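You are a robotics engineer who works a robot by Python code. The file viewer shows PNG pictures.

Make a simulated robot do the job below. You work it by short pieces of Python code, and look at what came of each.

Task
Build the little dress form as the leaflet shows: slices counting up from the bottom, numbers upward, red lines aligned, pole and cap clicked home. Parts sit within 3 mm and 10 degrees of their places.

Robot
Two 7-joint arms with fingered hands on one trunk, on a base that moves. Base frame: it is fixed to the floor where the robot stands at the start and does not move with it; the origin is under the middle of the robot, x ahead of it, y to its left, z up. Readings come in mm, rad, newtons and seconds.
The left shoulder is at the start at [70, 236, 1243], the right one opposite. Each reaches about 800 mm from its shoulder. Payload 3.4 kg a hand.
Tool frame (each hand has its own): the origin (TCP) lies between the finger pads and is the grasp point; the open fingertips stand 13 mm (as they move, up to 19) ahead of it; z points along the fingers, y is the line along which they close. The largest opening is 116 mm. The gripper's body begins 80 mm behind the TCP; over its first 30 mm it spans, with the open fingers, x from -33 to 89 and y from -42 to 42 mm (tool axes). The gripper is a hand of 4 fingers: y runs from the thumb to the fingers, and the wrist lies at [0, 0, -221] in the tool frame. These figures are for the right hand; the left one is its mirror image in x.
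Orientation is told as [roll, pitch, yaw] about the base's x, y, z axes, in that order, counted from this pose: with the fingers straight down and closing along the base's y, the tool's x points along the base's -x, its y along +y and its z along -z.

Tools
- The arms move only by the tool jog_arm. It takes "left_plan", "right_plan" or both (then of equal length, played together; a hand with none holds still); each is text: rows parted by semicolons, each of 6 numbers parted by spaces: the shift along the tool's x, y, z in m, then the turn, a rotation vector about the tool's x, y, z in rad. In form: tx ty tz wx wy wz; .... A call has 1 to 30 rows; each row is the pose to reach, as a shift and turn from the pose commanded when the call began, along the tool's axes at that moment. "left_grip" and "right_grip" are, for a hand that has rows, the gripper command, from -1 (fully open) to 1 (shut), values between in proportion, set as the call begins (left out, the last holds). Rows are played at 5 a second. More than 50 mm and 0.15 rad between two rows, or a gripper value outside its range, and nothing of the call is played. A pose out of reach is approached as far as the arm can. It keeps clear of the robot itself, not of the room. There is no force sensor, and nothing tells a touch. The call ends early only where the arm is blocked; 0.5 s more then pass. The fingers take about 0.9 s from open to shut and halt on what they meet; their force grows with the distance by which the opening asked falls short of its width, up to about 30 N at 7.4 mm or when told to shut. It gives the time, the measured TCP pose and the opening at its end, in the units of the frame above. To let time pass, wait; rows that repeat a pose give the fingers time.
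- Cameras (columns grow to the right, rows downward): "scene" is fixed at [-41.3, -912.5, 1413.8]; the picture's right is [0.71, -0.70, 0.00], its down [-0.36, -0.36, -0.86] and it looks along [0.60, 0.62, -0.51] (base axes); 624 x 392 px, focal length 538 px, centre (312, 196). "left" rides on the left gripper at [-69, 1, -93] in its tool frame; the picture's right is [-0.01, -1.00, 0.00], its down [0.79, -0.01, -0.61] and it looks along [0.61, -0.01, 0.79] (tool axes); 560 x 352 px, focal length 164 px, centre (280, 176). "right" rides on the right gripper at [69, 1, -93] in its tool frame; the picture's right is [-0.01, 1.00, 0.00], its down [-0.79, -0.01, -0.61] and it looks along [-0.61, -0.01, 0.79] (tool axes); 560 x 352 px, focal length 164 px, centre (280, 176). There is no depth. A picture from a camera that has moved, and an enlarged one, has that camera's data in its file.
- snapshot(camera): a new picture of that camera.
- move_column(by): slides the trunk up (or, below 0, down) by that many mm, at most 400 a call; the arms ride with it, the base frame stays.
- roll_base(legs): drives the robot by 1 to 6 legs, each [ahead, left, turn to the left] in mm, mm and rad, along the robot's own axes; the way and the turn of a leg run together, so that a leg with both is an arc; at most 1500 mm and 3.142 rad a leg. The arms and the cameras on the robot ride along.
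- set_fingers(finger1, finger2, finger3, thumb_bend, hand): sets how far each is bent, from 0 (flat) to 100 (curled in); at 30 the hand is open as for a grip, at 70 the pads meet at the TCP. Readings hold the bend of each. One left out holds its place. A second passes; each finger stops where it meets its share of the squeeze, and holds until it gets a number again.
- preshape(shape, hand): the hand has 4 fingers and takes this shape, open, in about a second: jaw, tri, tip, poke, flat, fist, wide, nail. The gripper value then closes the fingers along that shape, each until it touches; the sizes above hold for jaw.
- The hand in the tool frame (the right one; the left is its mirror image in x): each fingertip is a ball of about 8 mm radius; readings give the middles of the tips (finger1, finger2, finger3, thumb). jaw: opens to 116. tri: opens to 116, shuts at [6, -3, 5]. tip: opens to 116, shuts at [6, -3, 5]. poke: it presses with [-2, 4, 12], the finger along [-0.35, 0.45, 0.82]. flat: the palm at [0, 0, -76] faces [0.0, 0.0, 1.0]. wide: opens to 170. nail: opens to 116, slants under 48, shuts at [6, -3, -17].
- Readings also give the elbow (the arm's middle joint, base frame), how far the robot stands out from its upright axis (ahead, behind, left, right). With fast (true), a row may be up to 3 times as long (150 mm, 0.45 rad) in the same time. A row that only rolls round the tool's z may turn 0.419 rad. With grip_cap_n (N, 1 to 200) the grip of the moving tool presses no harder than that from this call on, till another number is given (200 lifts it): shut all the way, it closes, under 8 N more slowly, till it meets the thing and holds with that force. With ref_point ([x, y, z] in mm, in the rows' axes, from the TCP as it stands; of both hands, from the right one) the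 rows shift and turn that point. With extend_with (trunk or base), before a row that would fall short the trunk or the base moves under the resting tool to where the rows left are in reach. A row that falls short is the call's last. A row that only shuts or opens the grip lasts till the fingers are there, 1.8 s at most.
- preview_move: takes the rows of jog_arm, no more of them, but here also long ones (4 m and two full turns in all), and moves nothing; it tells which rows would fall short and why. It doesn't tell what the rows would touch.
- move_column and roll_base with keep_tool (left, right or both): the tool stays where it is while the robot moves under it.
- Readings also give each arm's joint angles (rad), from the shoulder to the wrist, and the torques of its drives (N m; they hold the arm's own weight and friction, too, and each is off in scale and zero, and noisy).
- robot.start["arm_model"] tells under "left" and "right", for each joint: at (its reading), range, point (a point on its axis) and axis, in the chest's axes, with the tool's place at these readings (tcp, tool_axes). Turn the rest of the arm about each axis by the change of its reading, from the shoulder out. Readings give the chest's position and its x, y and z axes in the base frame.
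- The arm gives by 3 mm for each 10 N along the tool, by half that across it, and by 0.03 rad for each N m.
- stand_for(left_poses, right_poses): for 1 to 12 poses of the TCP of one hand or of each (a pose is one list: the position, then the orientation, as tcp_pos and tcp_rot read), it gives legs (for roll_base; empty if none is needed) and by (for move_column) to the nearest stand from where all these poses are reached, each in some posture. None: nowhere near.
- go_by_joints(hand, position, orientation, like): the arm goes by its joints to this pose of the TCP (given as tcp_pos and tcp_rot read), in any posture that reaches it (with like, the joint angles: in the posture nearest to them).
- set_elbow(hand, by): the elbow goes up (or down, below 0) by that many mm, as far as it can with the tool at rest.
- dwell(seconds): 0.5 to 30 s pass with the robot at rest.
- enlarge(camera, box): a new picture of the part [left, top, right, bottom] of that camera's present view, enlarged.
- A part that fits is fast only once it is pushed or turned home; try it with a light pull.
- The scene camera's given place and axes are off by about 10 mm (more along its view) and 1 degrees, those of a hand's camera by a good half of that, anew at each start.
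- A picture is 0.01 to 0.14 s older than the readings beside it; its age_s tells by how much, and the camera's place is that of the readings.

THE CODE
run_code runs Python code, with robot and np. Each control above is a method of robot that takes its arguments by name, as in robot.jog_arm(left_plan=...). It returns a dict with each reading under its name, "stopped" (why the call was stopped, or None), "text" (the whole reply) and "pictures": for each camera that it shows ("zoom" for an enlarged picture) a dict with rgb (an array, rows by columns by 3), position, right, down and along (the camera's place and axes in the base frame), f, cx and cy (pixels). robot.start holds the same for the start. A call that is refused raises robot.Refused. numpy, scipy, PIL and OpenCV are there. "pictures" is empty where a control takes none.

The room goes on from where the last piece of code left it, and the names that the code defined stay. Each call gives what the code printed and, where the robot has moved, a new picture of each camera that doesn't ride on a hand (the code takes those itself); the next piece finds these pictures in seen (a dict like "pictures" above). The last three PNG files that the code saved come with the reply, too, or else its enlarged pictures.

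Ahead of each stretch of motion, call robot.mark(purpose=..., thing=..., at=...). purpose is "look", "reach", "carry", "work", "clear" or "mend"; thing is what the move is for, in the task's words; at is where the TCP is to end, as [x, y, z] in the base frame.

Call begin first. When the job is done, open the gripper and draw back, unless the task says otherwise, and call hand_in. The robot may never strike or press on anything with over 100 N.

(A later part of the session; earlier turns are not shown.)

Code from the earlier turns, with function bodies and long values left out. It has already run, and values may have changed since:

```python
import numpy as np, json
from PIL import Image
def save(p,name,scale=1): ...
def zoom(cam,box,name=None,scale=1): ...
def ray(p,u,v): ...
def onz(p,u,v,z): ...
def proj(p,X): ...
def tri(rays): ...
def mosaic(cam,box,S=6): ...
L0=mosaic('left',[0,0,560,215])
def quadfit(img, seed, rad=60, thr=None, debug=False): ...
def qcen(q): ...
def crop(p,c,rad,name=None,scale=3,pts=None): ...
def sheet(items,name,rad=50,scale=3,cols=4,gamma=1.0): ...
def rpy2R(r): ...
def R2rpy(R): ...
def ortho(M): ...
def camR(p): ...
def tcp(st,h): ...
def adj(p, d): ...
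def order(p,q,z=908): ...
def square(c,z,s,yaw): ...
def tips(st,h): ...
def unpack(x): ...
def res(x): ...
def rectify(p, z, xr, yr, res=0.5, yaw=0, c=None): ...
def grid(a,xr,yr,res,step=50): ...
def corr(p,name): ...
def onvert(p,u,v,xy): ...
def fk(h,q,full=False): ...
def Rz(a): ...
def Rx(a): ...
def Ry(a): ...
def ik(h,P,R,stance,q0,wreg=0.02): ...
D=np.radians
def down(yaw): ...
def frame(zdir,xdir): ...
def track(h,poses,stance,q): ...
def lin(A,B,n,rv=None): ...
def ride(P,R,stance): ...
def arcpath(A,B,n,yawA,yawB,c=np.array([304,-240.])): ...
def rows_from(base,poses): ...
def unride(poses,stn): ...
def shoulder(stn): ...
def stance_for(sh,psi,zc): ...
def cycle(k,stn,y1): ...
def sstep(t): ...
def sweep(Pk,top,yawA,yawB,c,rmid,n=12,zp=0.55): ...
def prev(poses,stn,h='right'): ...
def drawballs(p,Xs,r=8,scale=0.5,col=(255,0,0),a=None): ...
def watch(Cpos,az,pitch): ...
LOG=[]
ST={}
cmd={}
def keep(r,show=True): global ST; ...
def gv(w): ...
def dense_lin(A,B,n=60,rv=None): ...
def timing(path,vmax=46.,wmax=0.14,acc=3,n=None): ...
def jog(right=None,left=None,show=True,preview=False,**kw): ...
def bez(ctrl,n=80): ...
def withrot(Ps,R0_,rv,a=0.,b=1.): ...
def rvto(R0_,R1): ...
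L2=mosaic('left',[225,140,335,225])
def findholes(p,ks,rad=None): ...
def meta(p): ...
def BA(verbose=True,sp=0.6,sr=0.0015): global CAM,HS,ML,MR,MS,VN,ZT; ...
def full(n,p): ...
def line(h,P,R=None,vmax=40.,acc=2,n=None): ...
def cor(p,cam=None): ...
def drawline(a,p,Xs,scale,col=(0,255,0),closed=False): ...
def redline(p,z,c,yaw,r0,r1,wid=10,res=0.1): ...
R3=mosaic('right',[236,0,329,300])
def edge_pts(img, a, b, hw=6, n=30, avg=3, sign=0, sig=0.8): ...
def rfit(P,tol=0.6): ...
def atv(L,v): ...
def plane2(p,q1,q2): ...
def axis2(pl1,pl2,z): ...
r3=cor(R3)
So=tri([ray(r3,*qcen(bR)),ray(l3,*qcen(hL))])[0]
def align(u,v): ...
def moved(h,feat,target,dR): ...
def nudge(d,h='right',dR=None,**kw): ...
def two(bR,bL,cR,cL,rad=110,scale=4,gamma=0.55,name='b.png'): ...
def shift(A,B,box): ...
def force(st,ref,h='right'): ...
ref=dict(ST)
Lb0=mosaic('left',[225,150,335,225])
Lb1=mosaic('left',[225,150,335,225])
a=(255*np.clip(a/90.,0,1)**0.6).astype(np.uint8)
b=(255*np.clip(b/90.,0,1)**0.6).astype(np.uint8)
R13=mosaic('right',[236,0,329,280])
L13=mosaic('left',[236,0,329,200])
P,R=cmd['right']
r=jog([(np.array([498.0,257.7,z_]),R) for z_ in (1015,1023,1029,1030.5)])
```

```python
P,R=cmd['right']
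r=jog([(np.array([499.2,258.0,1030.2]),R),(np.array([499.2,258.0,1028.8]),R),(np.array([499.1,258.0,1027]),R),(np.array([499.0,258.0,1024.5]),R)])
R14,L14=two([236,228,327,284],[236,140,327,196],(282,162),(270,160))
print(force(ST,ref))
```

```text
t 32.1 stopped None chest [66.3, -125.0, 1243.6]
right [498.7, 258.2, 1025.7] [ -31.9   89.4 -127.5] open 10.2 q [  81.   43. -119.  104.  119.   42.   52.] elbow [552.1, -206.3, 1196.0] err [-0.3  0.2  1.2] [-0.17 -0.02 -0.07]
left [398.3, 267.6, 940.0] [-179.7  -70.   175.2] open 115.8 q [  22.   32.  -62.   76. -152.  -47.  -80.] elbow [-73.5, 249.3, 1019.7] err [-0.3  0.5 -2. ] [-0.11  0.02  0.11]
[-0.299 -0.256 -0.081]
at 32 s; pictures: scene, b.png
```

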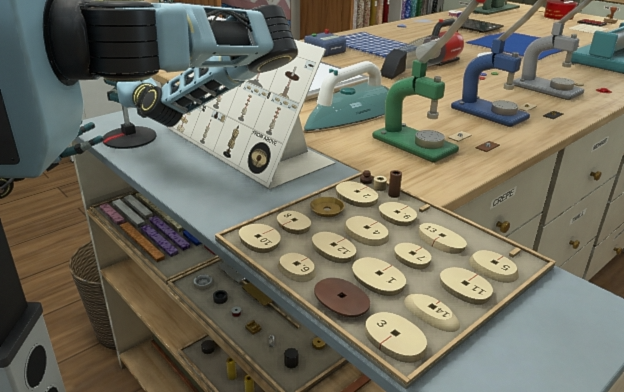

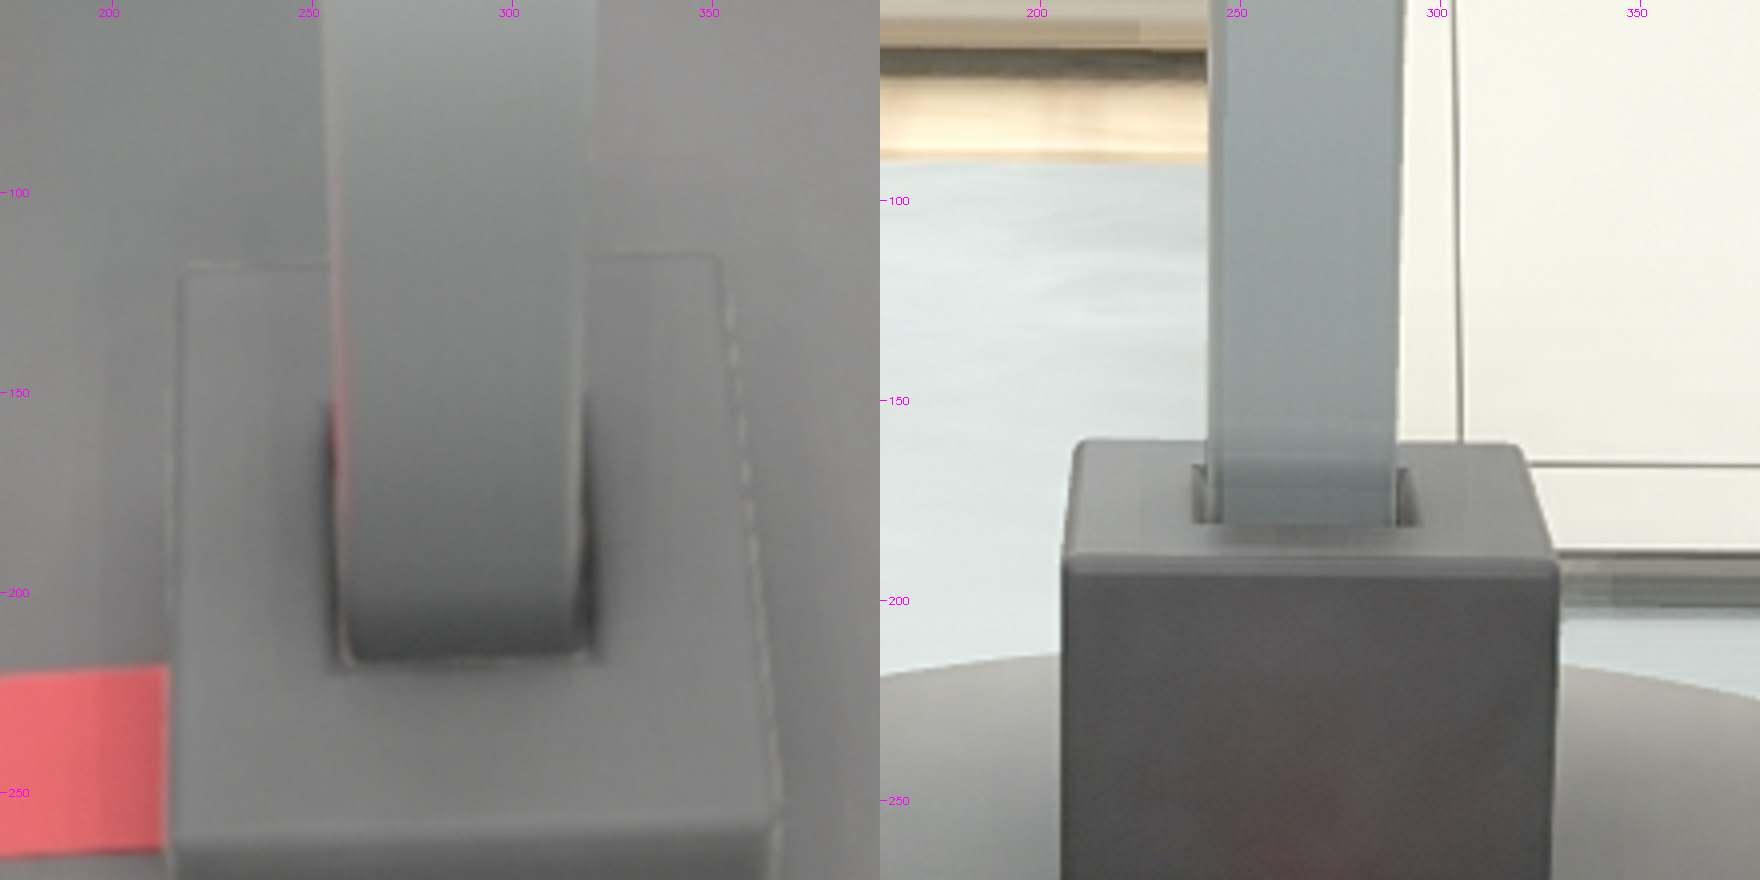

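```python
P,R=cmd['right']; Rlev=R.copy()
robot.mark(purpose='work',thing='pole',at=[499,258,1005])
rows=[(np.array([498.6,258.0,z_]),Rx(-D(0.055)*max(0,1006-z_))@Ry(D(0.025)*max(0,1006-z_))@R) for z_ in (1019,1012,1006,1000,994,989,985)]
r=jog(rows); print(r['right_joint torques'],r['right_fingertips'],force(ST,ref))
R15=mosaic('right',[236,0,329,280]); L15=mosaic('left',[236,0,329,200])
Image.fromarray(np.hstack([(255*(R15['rgb'][480:1680]/255.)**0.7).astype(np.uint8),L15['rgb']])).save('b.png')
```

```text
t 33.7 stopped None chest [60.4, -129.9, 1246.1]
right [497.2, 257.0, 1005.1] [-158.4   89.7  105.9] open 10.2 q [  78.   41. -120.   99.  115.   44.   56.] elbow [546.1, -195.1, 1182.4] err [-1.4 -1.  20.1] [ 1.79 -0.83 -0.25]
left [395.0, 265.2, 943.9] [179.7 -70.  175.8] open 115.8 q [  22.   31.  -63.   75. -152.  -47.  -80.] elbow [-70.0, 248.6, 1024.1] err [-3.6 -1.9  1.9] [ 0.09 -0.05  0.14]
[-9.33, -0.15, -11.82, -0.55, 2.76, -5.26, 0.12] [[19.7, 9.7, 4.4], [-20.0, 9.5, 2.7], [-19.5, -7.0, 3.6], [20.1, -9.6, 1.6]] [ -0.512  -5.361 -33.451]
at 34 s; pictures: scene, b.png
```

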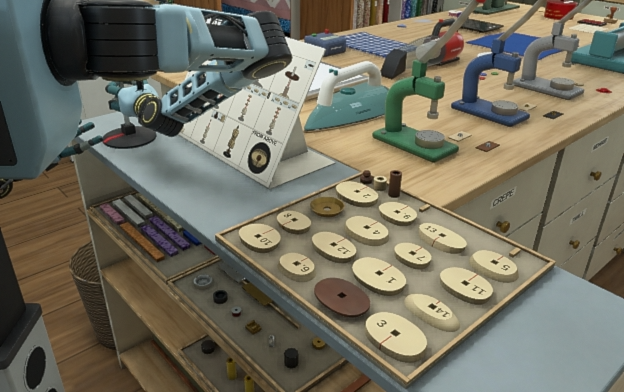

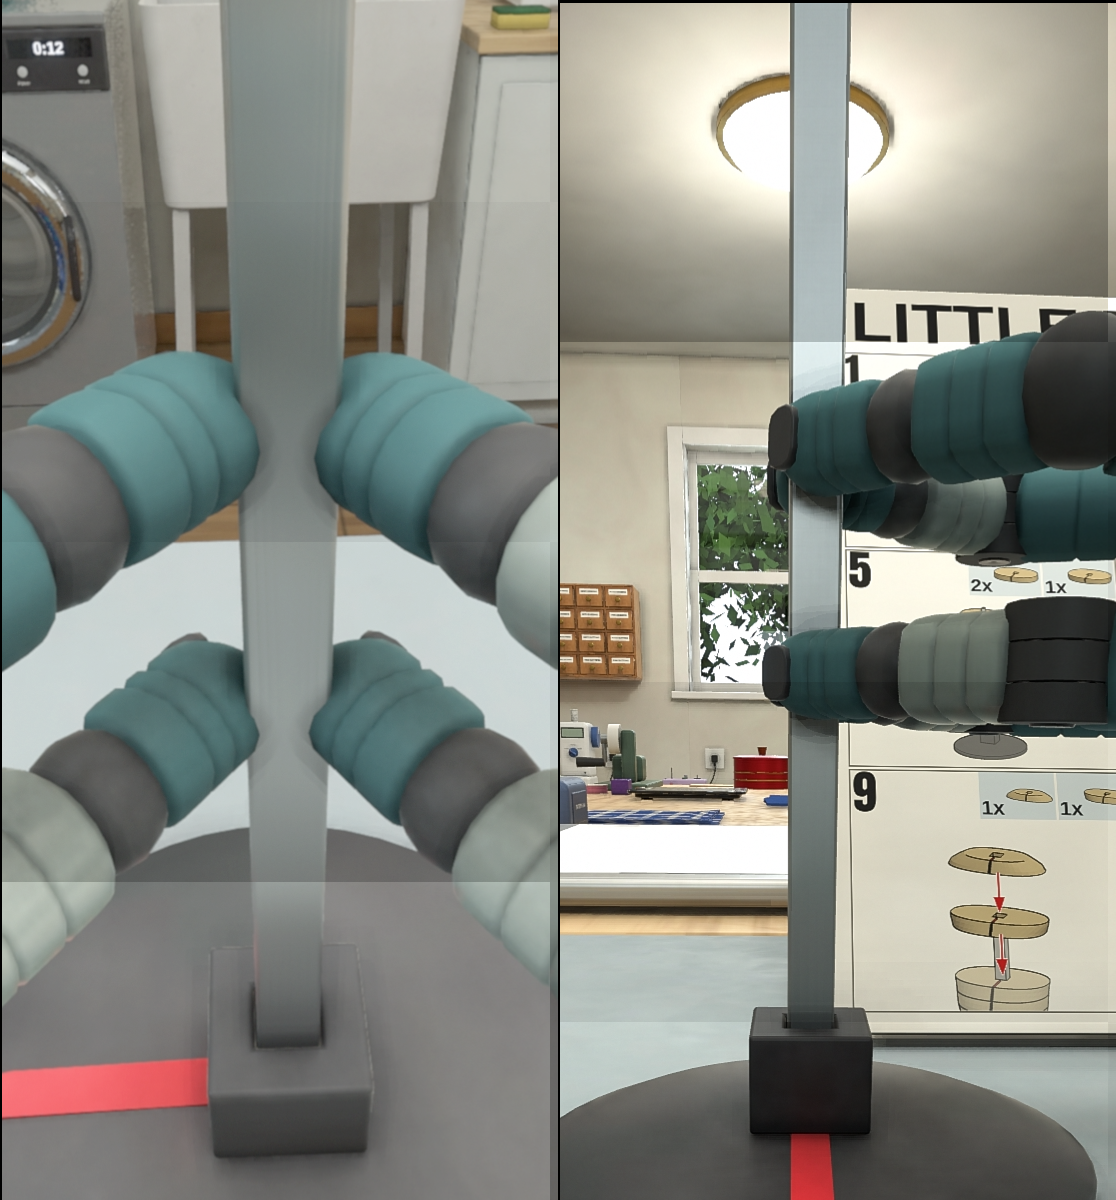

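```python
robot.mark(purpose='work',thing='pole',at=[499,258,1008])
rows=[(np.array([498.6,258.0,z_]),Rx(-D(0.055)*max(0,1006-z_))@Ry(D(0.025)*max(0,1006-z_))@Rlev) for z_ in (991,998,1004,1007,1008)]
r=jog(rows); print(r['right_joint torques'],r['right_fingertips'],force(ST,ref))
R16=mosaic('right',[236,0,329,280]); L16=mosaic('left',[236,0,329,200])
Image.fromarray(np.hstack([(255*(R16['rgb'][480:1680]/255.)**0.7).astype(np.uint8),L16['rgb']])).save('b.png')
```

```text
t 34.9 stopped None chest [66.8, -125.6, 1243.4]
right [498.5, 256.4, 1006.3] [ -25.2   89.5 -120.8] open 10.3 q [  78.   42. -119.  102.  117.   43.   54.] elbow [545.9, -203.3, 1183.6] err [-0.1 -1.6 -1.7] [-0.11 -0.13 -0.13]
left [398.4, 268.4, 941.0] [-179.6  -70.   175.2] open 115.8 q [  22.   32.  -62.   76. -152.  -47.  -80.] elbow [-71.9, 247.8, 1020.4] err [-0.2  1.3 -1. ] [-0.13  0.03  0.17]
[10.6, 0.63, 6.71, 1.59, -0.48, 0.87, 0.03] [[19.7, 9.7, 4.4], [-20.0, 9.5, 2.7], [-18.6, -10.2, 2.6], [18.9, -8.4, 2.4]] [-0.448 -0.716  1.883]
at 35 s; pictures: scene, b.png
```

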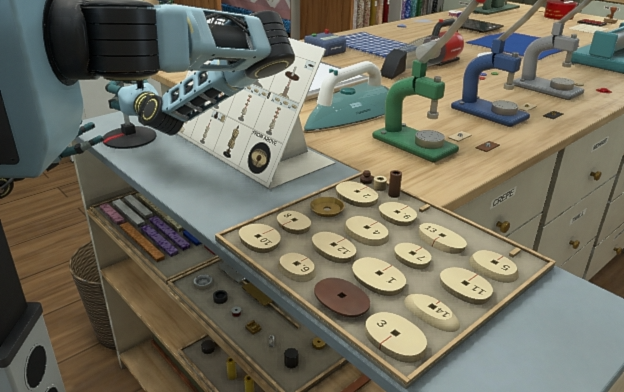

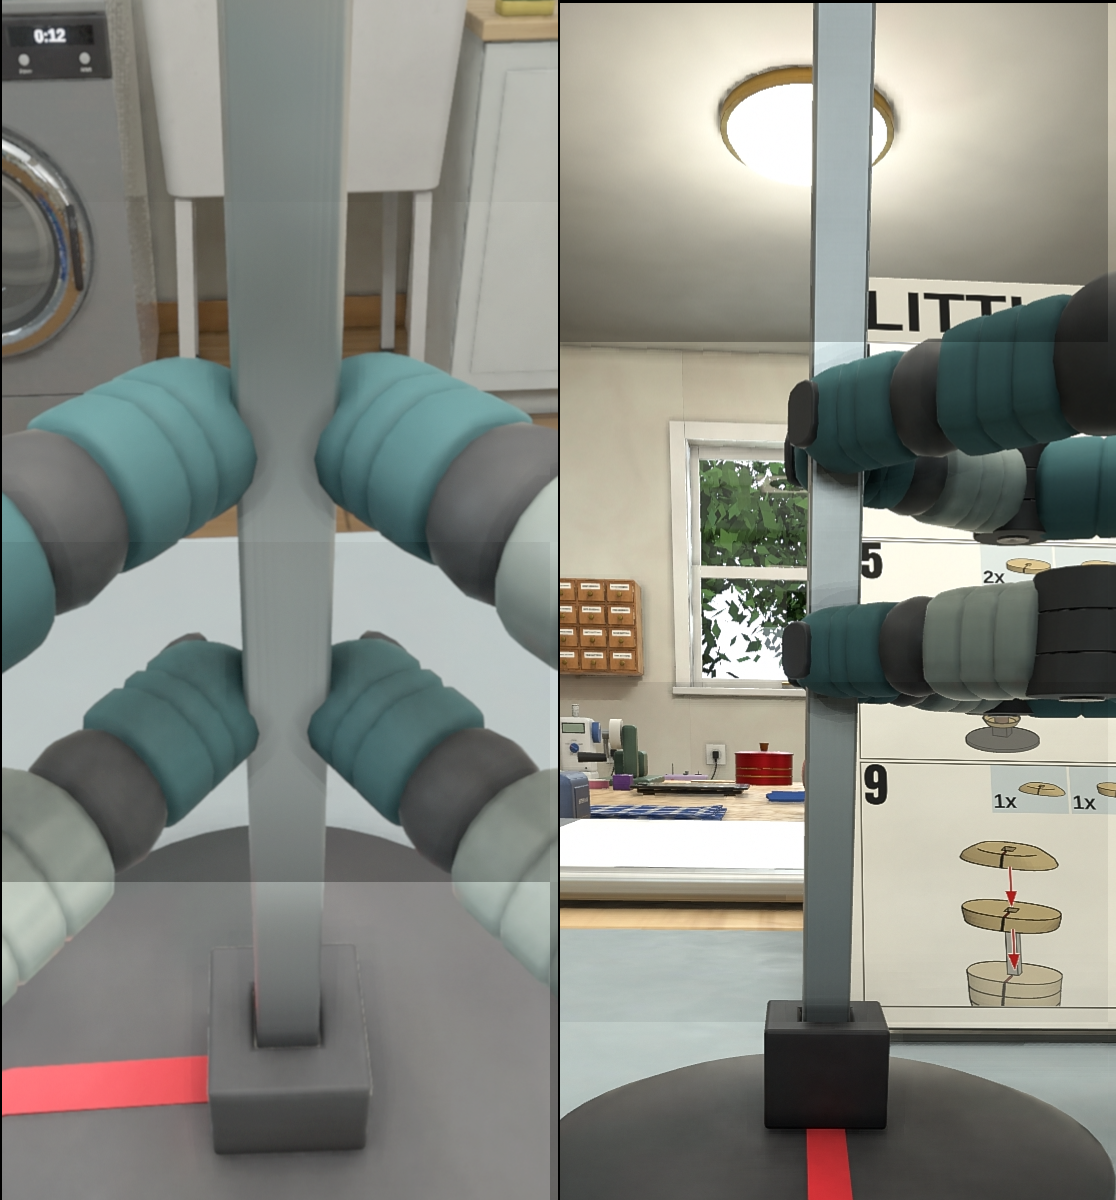

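```python
r=jog([(np.array([498.6,258.0,z_]),Rlev) for z_ in (1009,1010)]); print(r['right_joint torques'],r['right_fingertips'],force(ST,ref))
R17=mosaic('right',[236,170,329,280]); L17=mosaic('left',[236,150,329,200])
A={'rgb':R16['rgb'][1020:]}; print('boss in right cam',shift(A,R17,(190,390,390,630)))
A={'rgb':L16['rgb'][900:]}; print('boss in left cam',shift(A,L17,(190,125,340,260)),'leaflet',shift(A,L17,(380,5,540,150)))
Image.fromarray(np.hstack([R16['rgb'][1020:],R17['rgb']])).save('a.png')
```

```text
t 35.9 stopped None chest [66.8, -125.3, 1243.8]
right [497.3, 258.4, 1010.0] [ -35.9   89.6 -131.4] open 10.2 q [  78.   42. -119.  102.  117.   43.   53.] elbow [550.5, -203.6, 1187.1] err [-1.3  0.4  0. ] [-0.01 -0.1  -0.07]
left [398.0, 268.2, 941.0] [-179.7  -70.   175.2] open 115.8 q [  22.   32.  -62.   76. -152.  -47.  -80.] elbow [-71.0, 251.5, 1021.0] err [-0.6  1.1 -1. ] [-0.09  0.02  0.06]
[9.62, 0.35, 5.63, 0.89, -0.38, 0.55, 0.04] [[19.7, 9.7, 4.4], [-20.0, 9.5, 2.7], [-18.6, -10.2, 2.6], [18.9, -8.4, 2.4]] [-0.258 -0.2   -0.109]
boss in right cam [-0.269 15.472]
boss in left cam [-1.433  0.366] leaflet [-1.334  0.356]
at 36 s; pictures: scene, a.png
```

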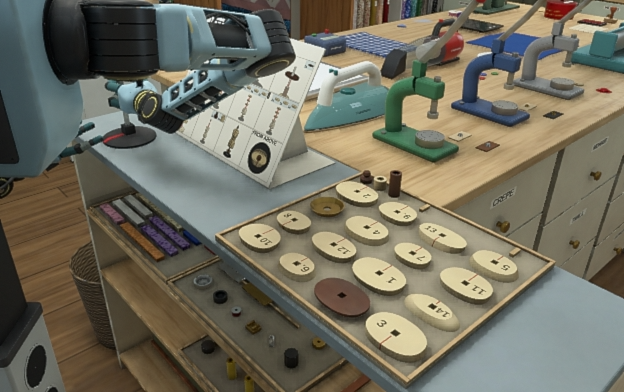

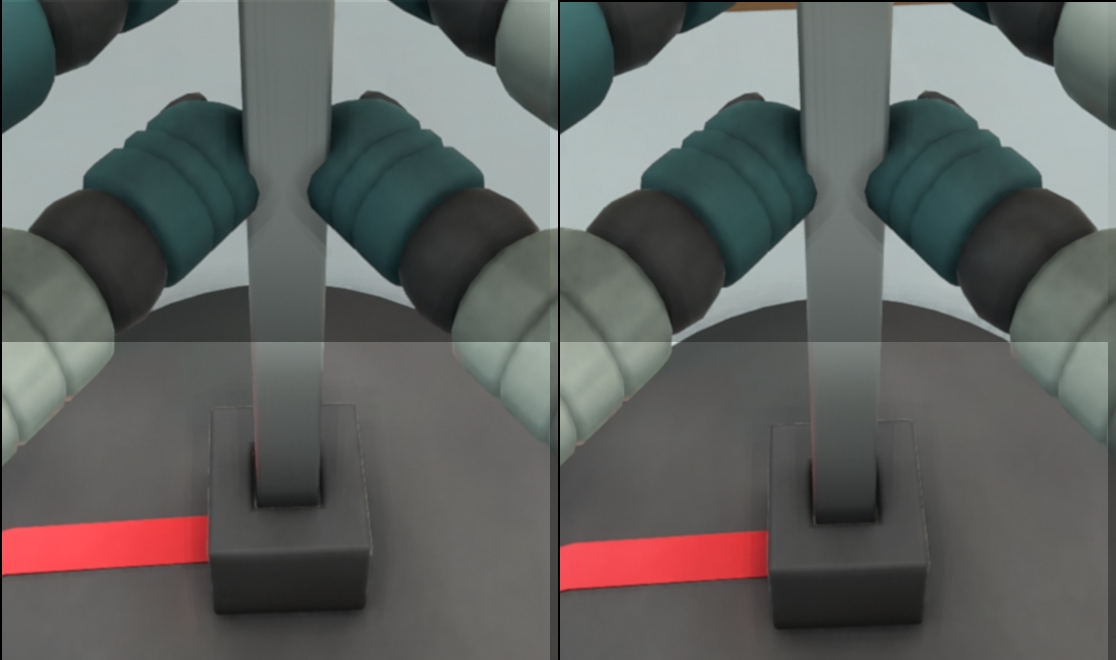

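```python
robot.mark(purpose='work',thing='pole',at=[498,258,1030])
r=jog([(np.array([498.6,258.0,z_]),Rlev) for z_ in (1015,1023,1029,1030.5)],show=False)
R14,L14=two([236,228,327,284],[236,140,327,196],(282,162),(270,160))
print(force(ST,ref))
```

```text
[-0.742 -1.27   0.325]
at 37 s; pictures: scene, b.png
```

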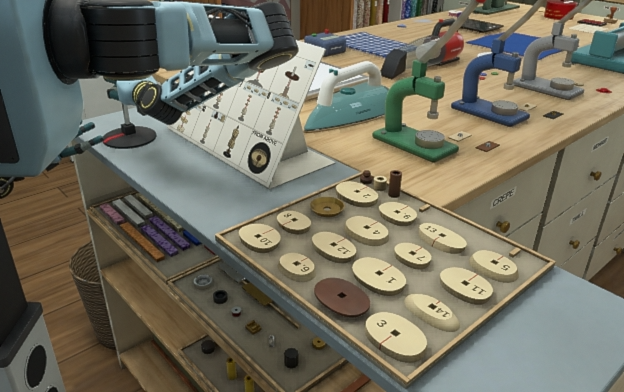

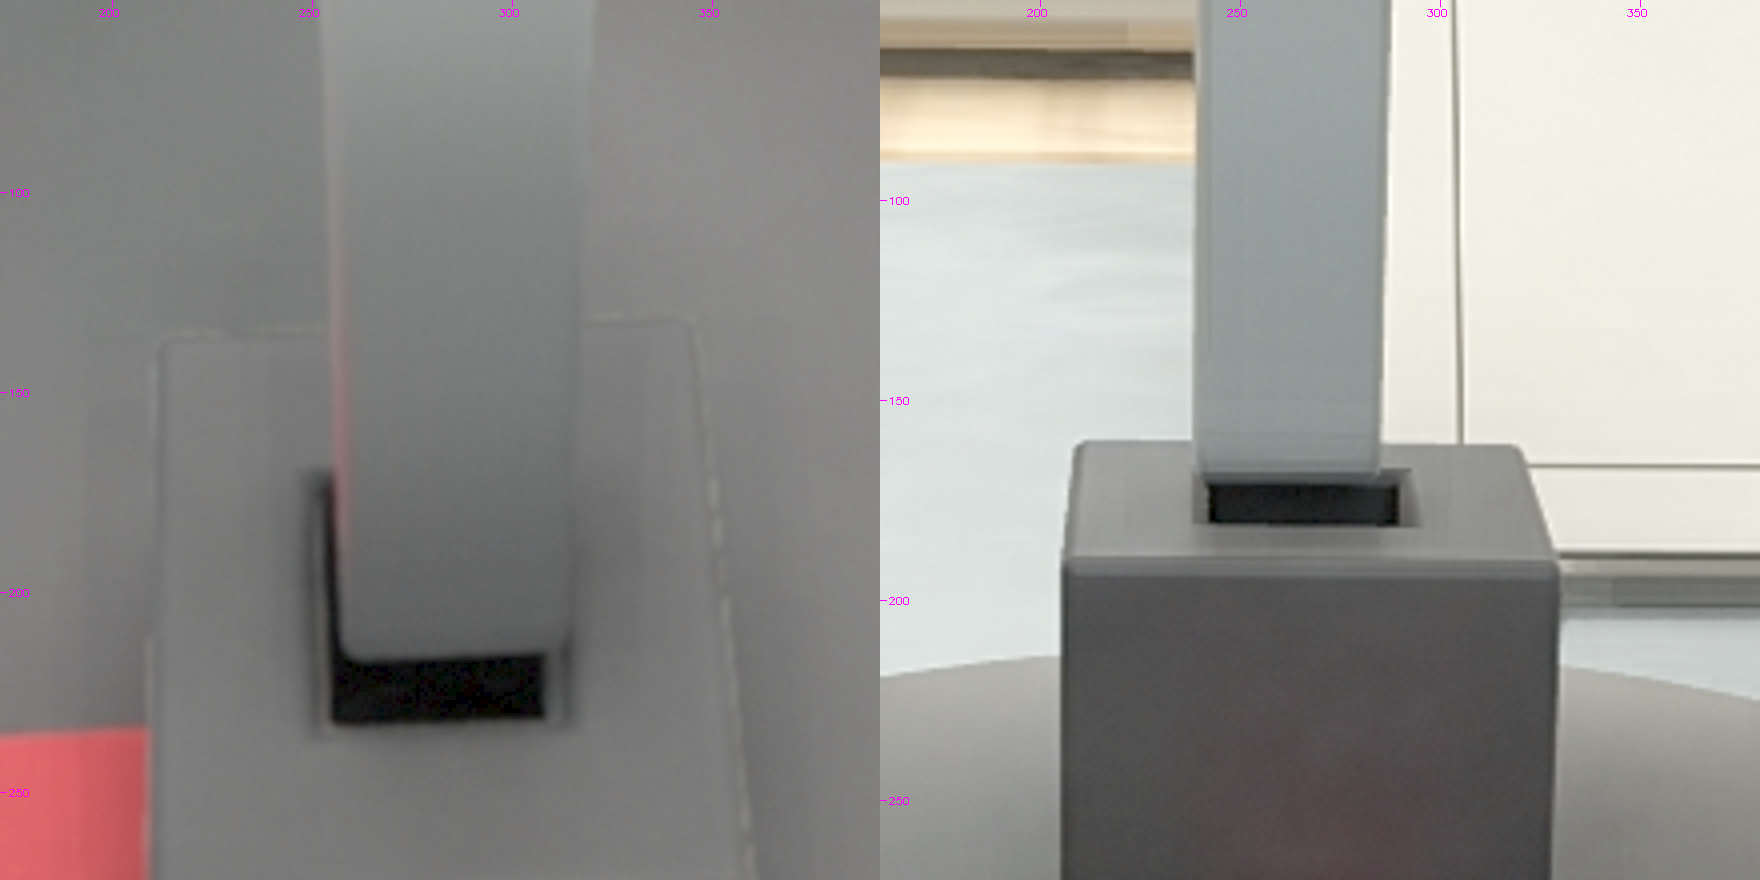

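```python
print(ST['right_joint angles'],ST['right_tcp_pos'])
r=jog([(np.array([498.4,257.5,z_]),Rlev) for z_ in (1029.5,1027.5,1025,1023)])
R14,L14=two([236,228,327,284],[236,140,327,196],(282,162),(270,160))
print(force(ST,ref),ST['right_joint angles'])
```

```text
[1.422, 0.761, -2.08, 1.827, 2.094, 0.73, 0.902] [499.5, 258.0, 1030.1]
t 38.2 stopped None chest [65.9, -123.4, 1246.2]
right [498.3, 256.6, 1024.7] [ -37.4   89.6 -133. ] open 10.3 q [  81.   43. -119.  104.  119.   42.   52.] elbow [549.6, -207.2, 1197.1] err [-0.1 -0.9  1.7] [-0.01 -0.09 -0.13]
left [398.1, 268.3, 940.9] [-179.7  -70.   175.2] open 115.8 q [  22.   32.  -63.   76. -152.  -47.  -80.] elbow [-71.0, 251.5, 1021.0] err [-0.5  1.2 -1.1] [-0.09  0.02  0.06]
[-0.823 -2.517  0.491] [1.405, 0.756, -2.08, 1.817, 2.077, 0.738, 0.911]
at 38 s; pictures: scene, b.png
```

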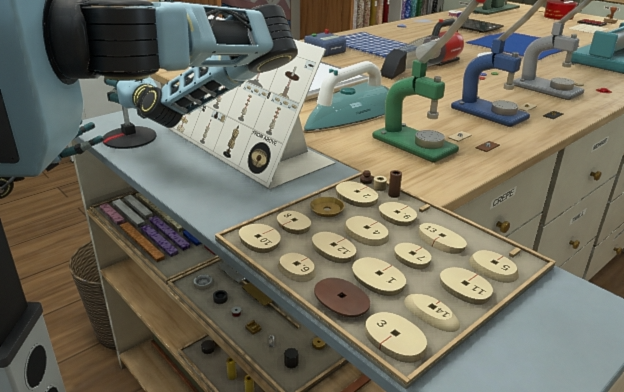

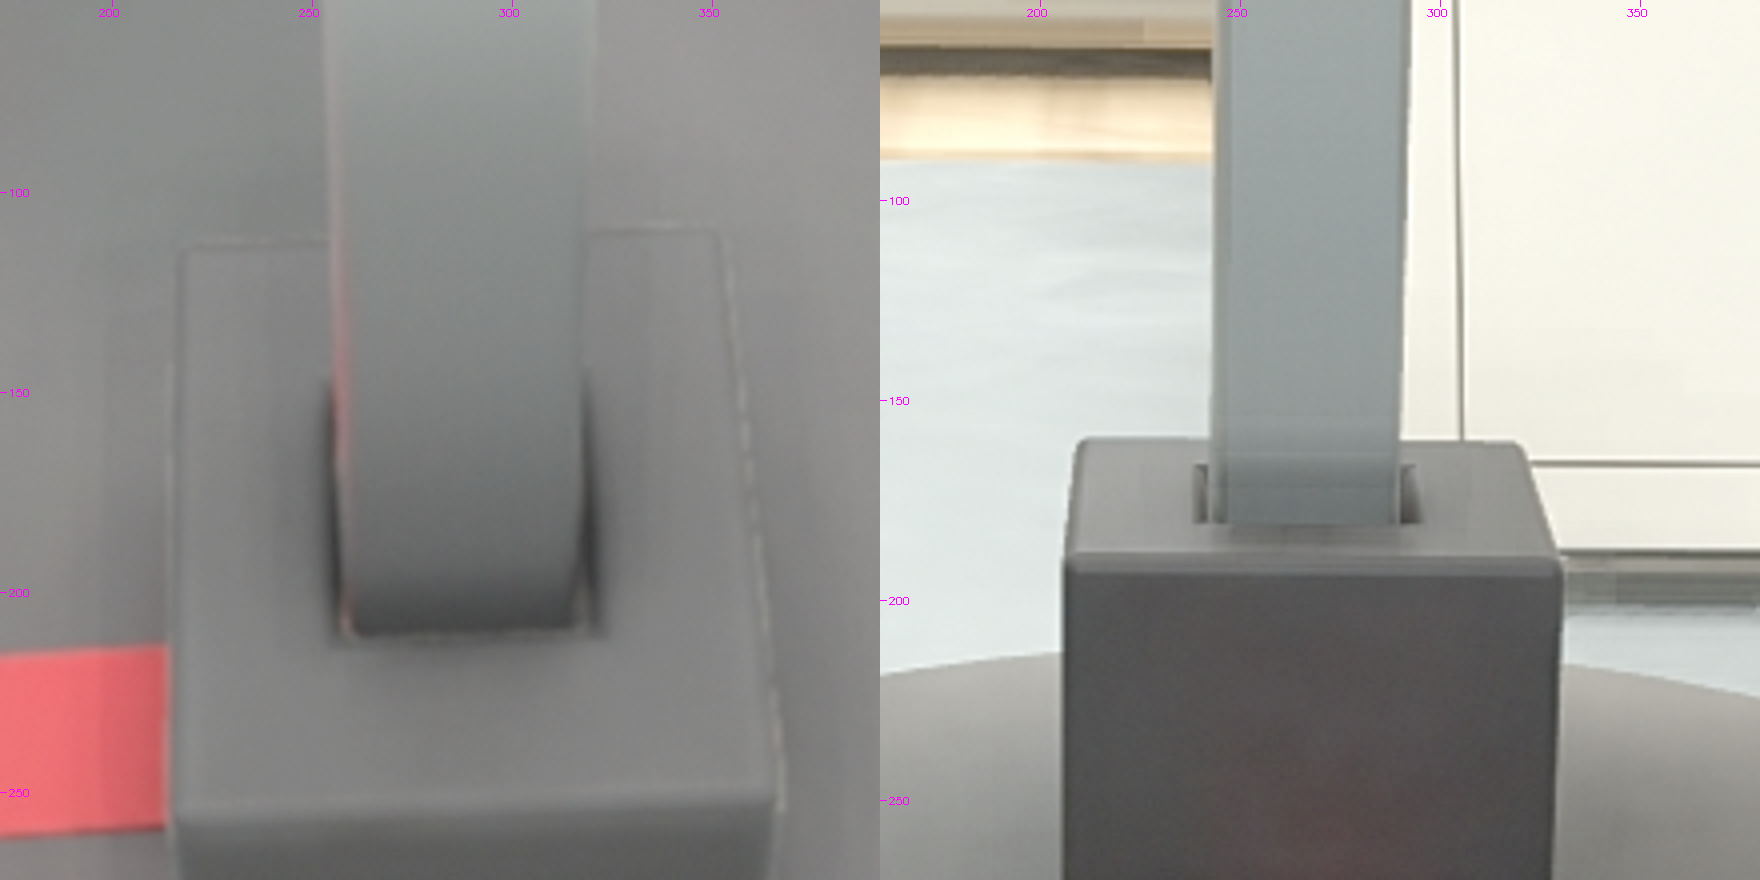

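```python
def prow(z_): return (np.array([498.5,257.8,z_]),Rx(-D(0.055)*max(0,1006-z_))@Ry(D(0.025)*max(0,1006-z_))@Rlev)
robot.mark(purpose='work',thing='pole',at=[499,258,1005])
r=jog([prow(z_) for z_ in (1018,1011,1005,999,993,989,987)],show=False); print('pressed',force(ST,ref),ST['right_tcp_pos'])
R18=mosaic('right',[236,170,329,280]); A={'rgb':R16['rgb'][1020:]}; print('boss vs held state',shift(A,R18,(190,390,390,630)))
r=jog([prow(z_) for z_ in (992,998,1003,1006,1007.3)]); print(r['right_joint torques'],force(ST,ref))
R19=mosaic('right',[236,170,329,280]); print('boss vs held state',shift(A,R19,(190,390,390,630)),' (free pole at +4.6 mm gave 15.5)')
Image.fromarray(np.hstack([R18['rgb'],R19['rgb']])).save('a.png')
```

```text
pressed [  0.182  -7.372 -33.588] [497.5, 256.8, 1004.9]
boss vs held state [-0.666 -0.27 ]
t 41.1 stopped None chest [66.1, -125.9, 1242.1]
right [498.2, 257.1, 1006.0] [ -28.9   89.6 -124.2] open 10.3 q [  79.   42. -120.  102.  117.   43.   54.] elbow [547.9, -204.0, 1184.7] err [-0.3 -0.7 -1.3] [ 0.   -0.17  0.16]
left [396.8, 267.8, 940.3] [-179.7  -70.1  175.2] open 115.8 q [  22.   32.  -62.   76. -152.  -47.  -80.] elbow [-75.0, 248.7, 1017.7] err [-1.8  0.7 -1.7] [-0.1   0.14  0.11]
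[9.14, -0.06, 5.5, 0.98, -0.15, 0.38, 0.08] [ 0.079  1.458 -1.363]
boss vs held state [ 0.361 -0.582]  (free pole at +4.6 mm gave 15.5)
at 41 s; pictures: scene, a.png
```

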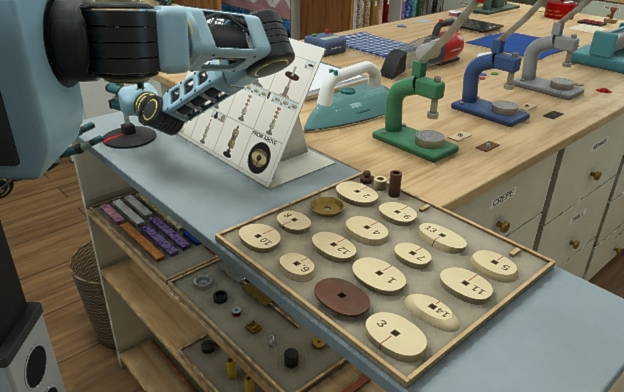

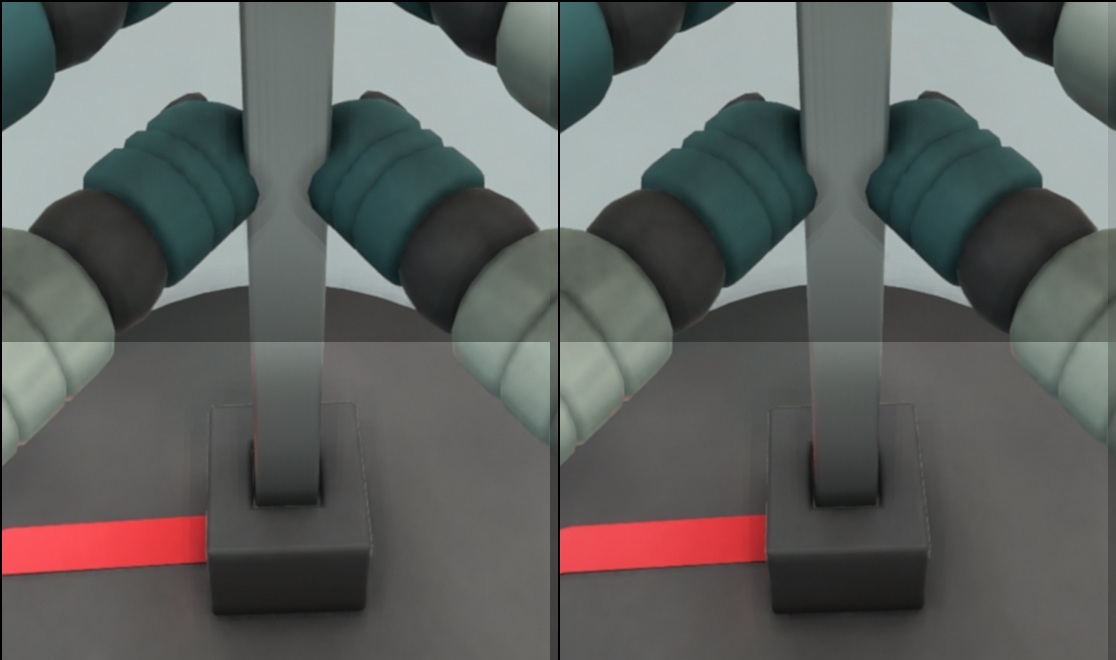

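```python
free=[s for s,c in LOG if 20.9<s['clock']<25.1 or s['clock'] in (29.7,35.9)]
ref2={'right_joint torques':np.mean([s['right_joint torques'] for s in free[-3:]],0)}
def bossrise():
    p=robot.enlarge(camera='right',box=[236,221.33,329.33,280])['pictures']['zoom']; return p
b0=bossrise()
for z_ in (1008.0,1008.7,1009.4):
    r=jog([prow(z_)],show=False); F=force(ST,ref2); b1=bossrise(); s=shift(b0,b1,(190,80,390,320))
    print(z_,ST['clock'],'F',F.round(1),r['right_joint torques'],'rise mm',(s[1]/3.4).round(2))
    if F[2]>2.3 or s[1]>3: break
```

```text
1008.0 41.5 F [-0.1  1.5  1.5] [10.84, 0.28, 6.89, 1.41, -0.45, 0.77, 0.03] rise mm 0.25
1008.7 41.8 F [-0.3  2.1  3.5] [12.2, 0.28, 7.89, 1.58, -0.68, 1.05, 0.02] rise mm 0.13
at 42 s; pictures: scene, 468_zoom.png, 470_zoom.png, 472_zoom.png
```

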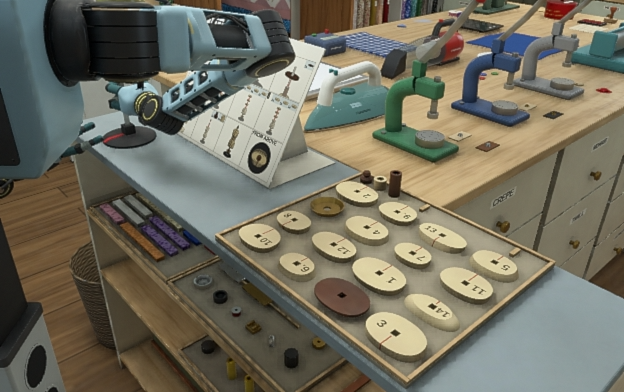

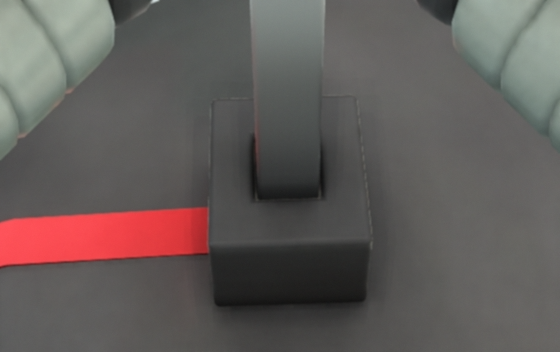

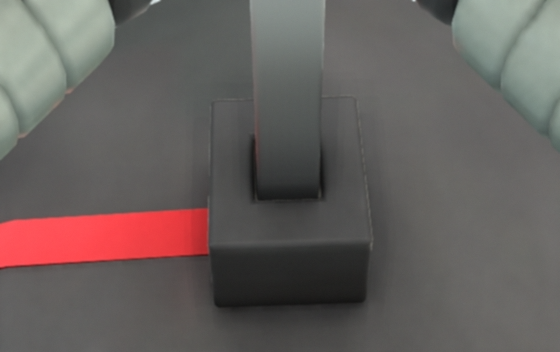

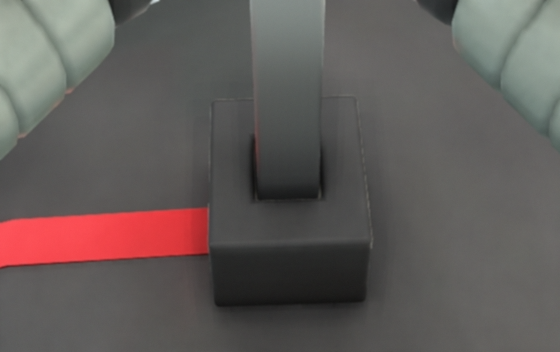

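```python
P,R=cmd['right']
robot.mark(purpose='clear',thing='pole',at=[496,218,1006])
zt=R[:,2]
r=jog([prow(1006.3),(prow(1006.3)[0]-zt*3,Rlev),(prow(1006.3)[0]-zt*18,Rlev),(prow(1006.3)[0]-zt*34,Rlev),(prow(1006.3)[0]-zt*40,Rlev)],right_grip=gv(68))
def column(by,**kw):
    z0=ST['chest position'][2]; r=robot.move_column(by=float(by),**kw)
    for h in ('left','right'):
        if kw.get('keep_tool') not in (h,'both'): cmd[h]=(cmd[h][0]+[0,0,by],cmd[h][1])
    return keep(r)
robot.mark(purpose='reach',thing='dish',at=[496,218,1163])
r=column(157); print(r['right_fingertips'])
a=robot.snapshot(camera='right')['pictures']['right']; b=robot.snapshot(camera='left')['pictures']['left']
save(a,'a.png',2); save(b,'b.png',2)
```

```text
t 43.3 stopped None chest [66.2, -124.0, 1242.6]
right [493.6, 218.5, 1007.3] [ -37.6   89.6 -133.2] open 68.1 q [  79.   49. -121.  109.  113.   44.   53.] elbow [551.1, -235.5, 1187.0] err [-1.1  0.5  0.8] [-0.01 -0.09 -0.13]
left [396.7, 267.7, 940.3] [-179.7  -70.1  175.2] open 115.8 q [  22.   32.  -62.   76. -152.  -47.  -80.] elbow [-72.5, 247.0, 1017.2] err [-1.9  0.6 -1.7] [-0.08  0.14  0.06]
t 45.6 stopped None chest [66.3, -124.5, 1401.2]
right [494.4, 218.5, 1162.6] [ -38.4   89.7 -133.8] open 68.2 q [  79.   49. -122.  109.  113.   45.   54.] elbow [553.2, -233.1, 1349.3] err [-0.3  0.5 -0.9] [ 0.08 -0.16  0.16]
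left [396.8, 267.5, 1096.8] [-179.7  -70.1  175.2] open 115.8 q [  23.   32.  -63.   76. -151.  -47.  -81.] elbow [-72.7, 251.3, 1176.9] err [-1.8  0.4 -2.2] [-0.08  0.14  0.06]
[[19.6, 41.6, 4.4], [-18.4, 42.2, 4.6], [-18.2, -41.8, 5.7], [19.5, -41.7, 4.6]]
at 46 s; pictures: scene, a.png, b.png
```

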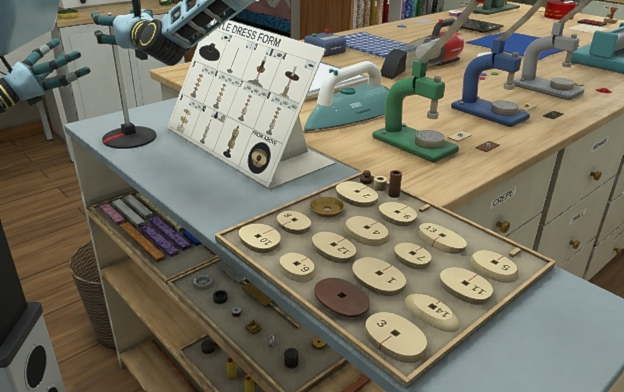

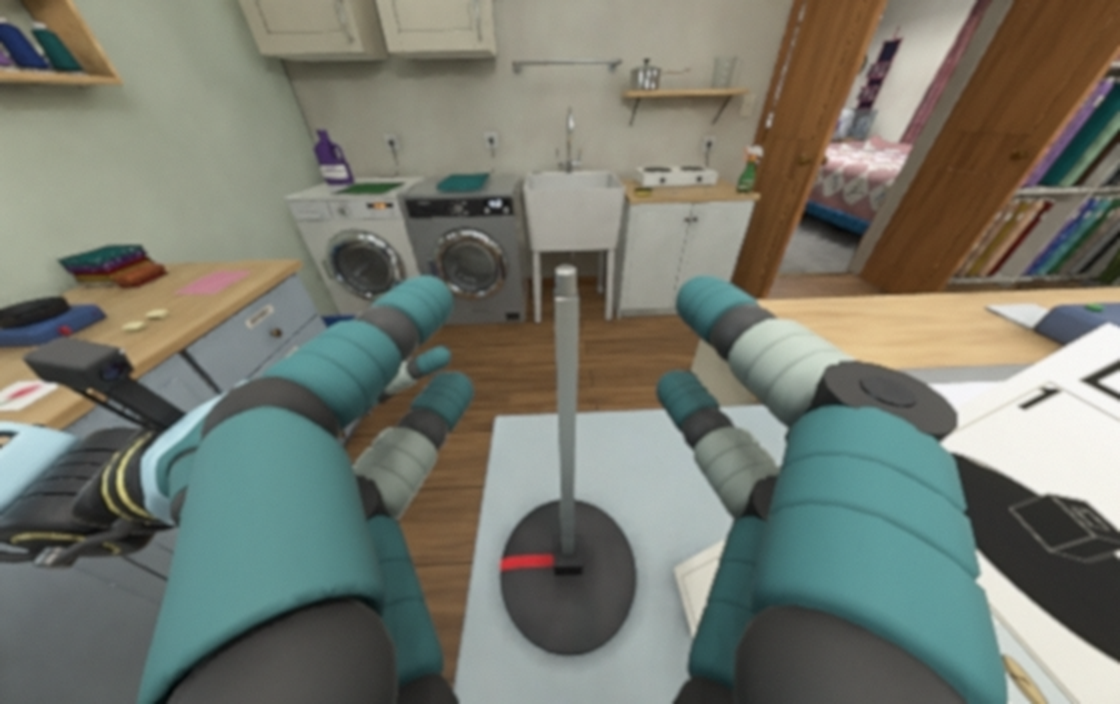

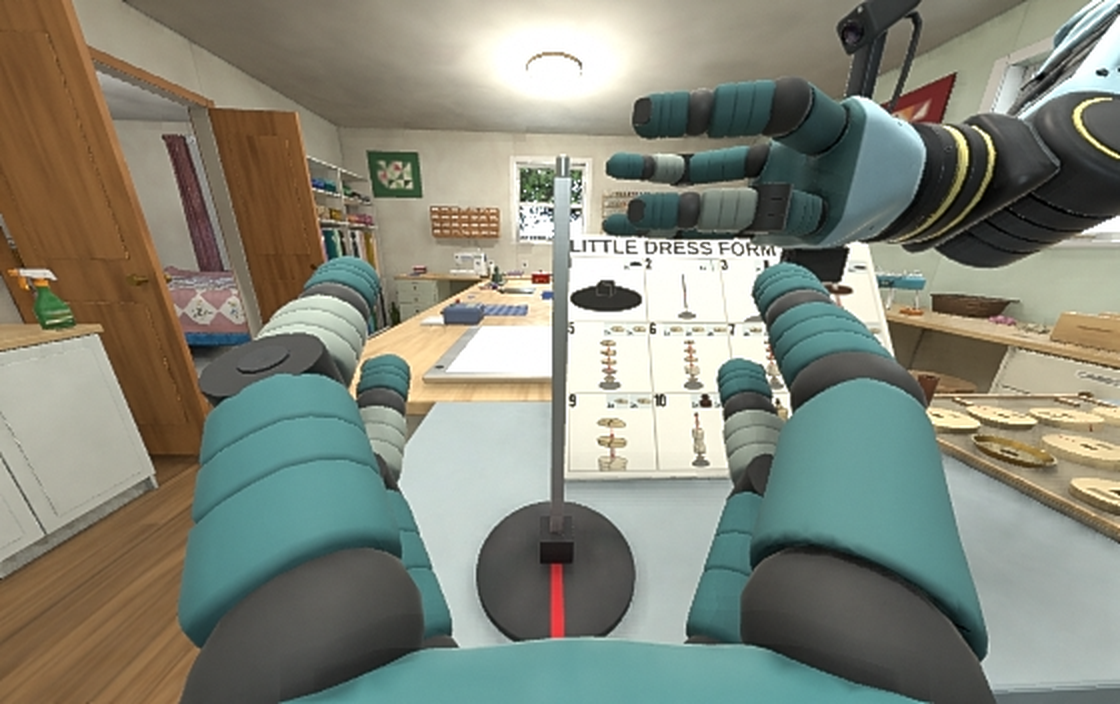

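```python
ST20=dict(ST)
R20=mosaic('right',[236,115,329,300]); L20=mosaic('left',[236,55,329,300])
sheet([(R20,(282,170)),(L20,(272,190))],'a.png',rad=100,scale=4,cols=2,gamma=0.8)
sheet([(R20,(288,980)),(L20,(255,1280))],'b.png',rad=100,scale=4,cols=2,gamma=0.55)
```

```text
at 46 s; pictures: a.png, b.png
```

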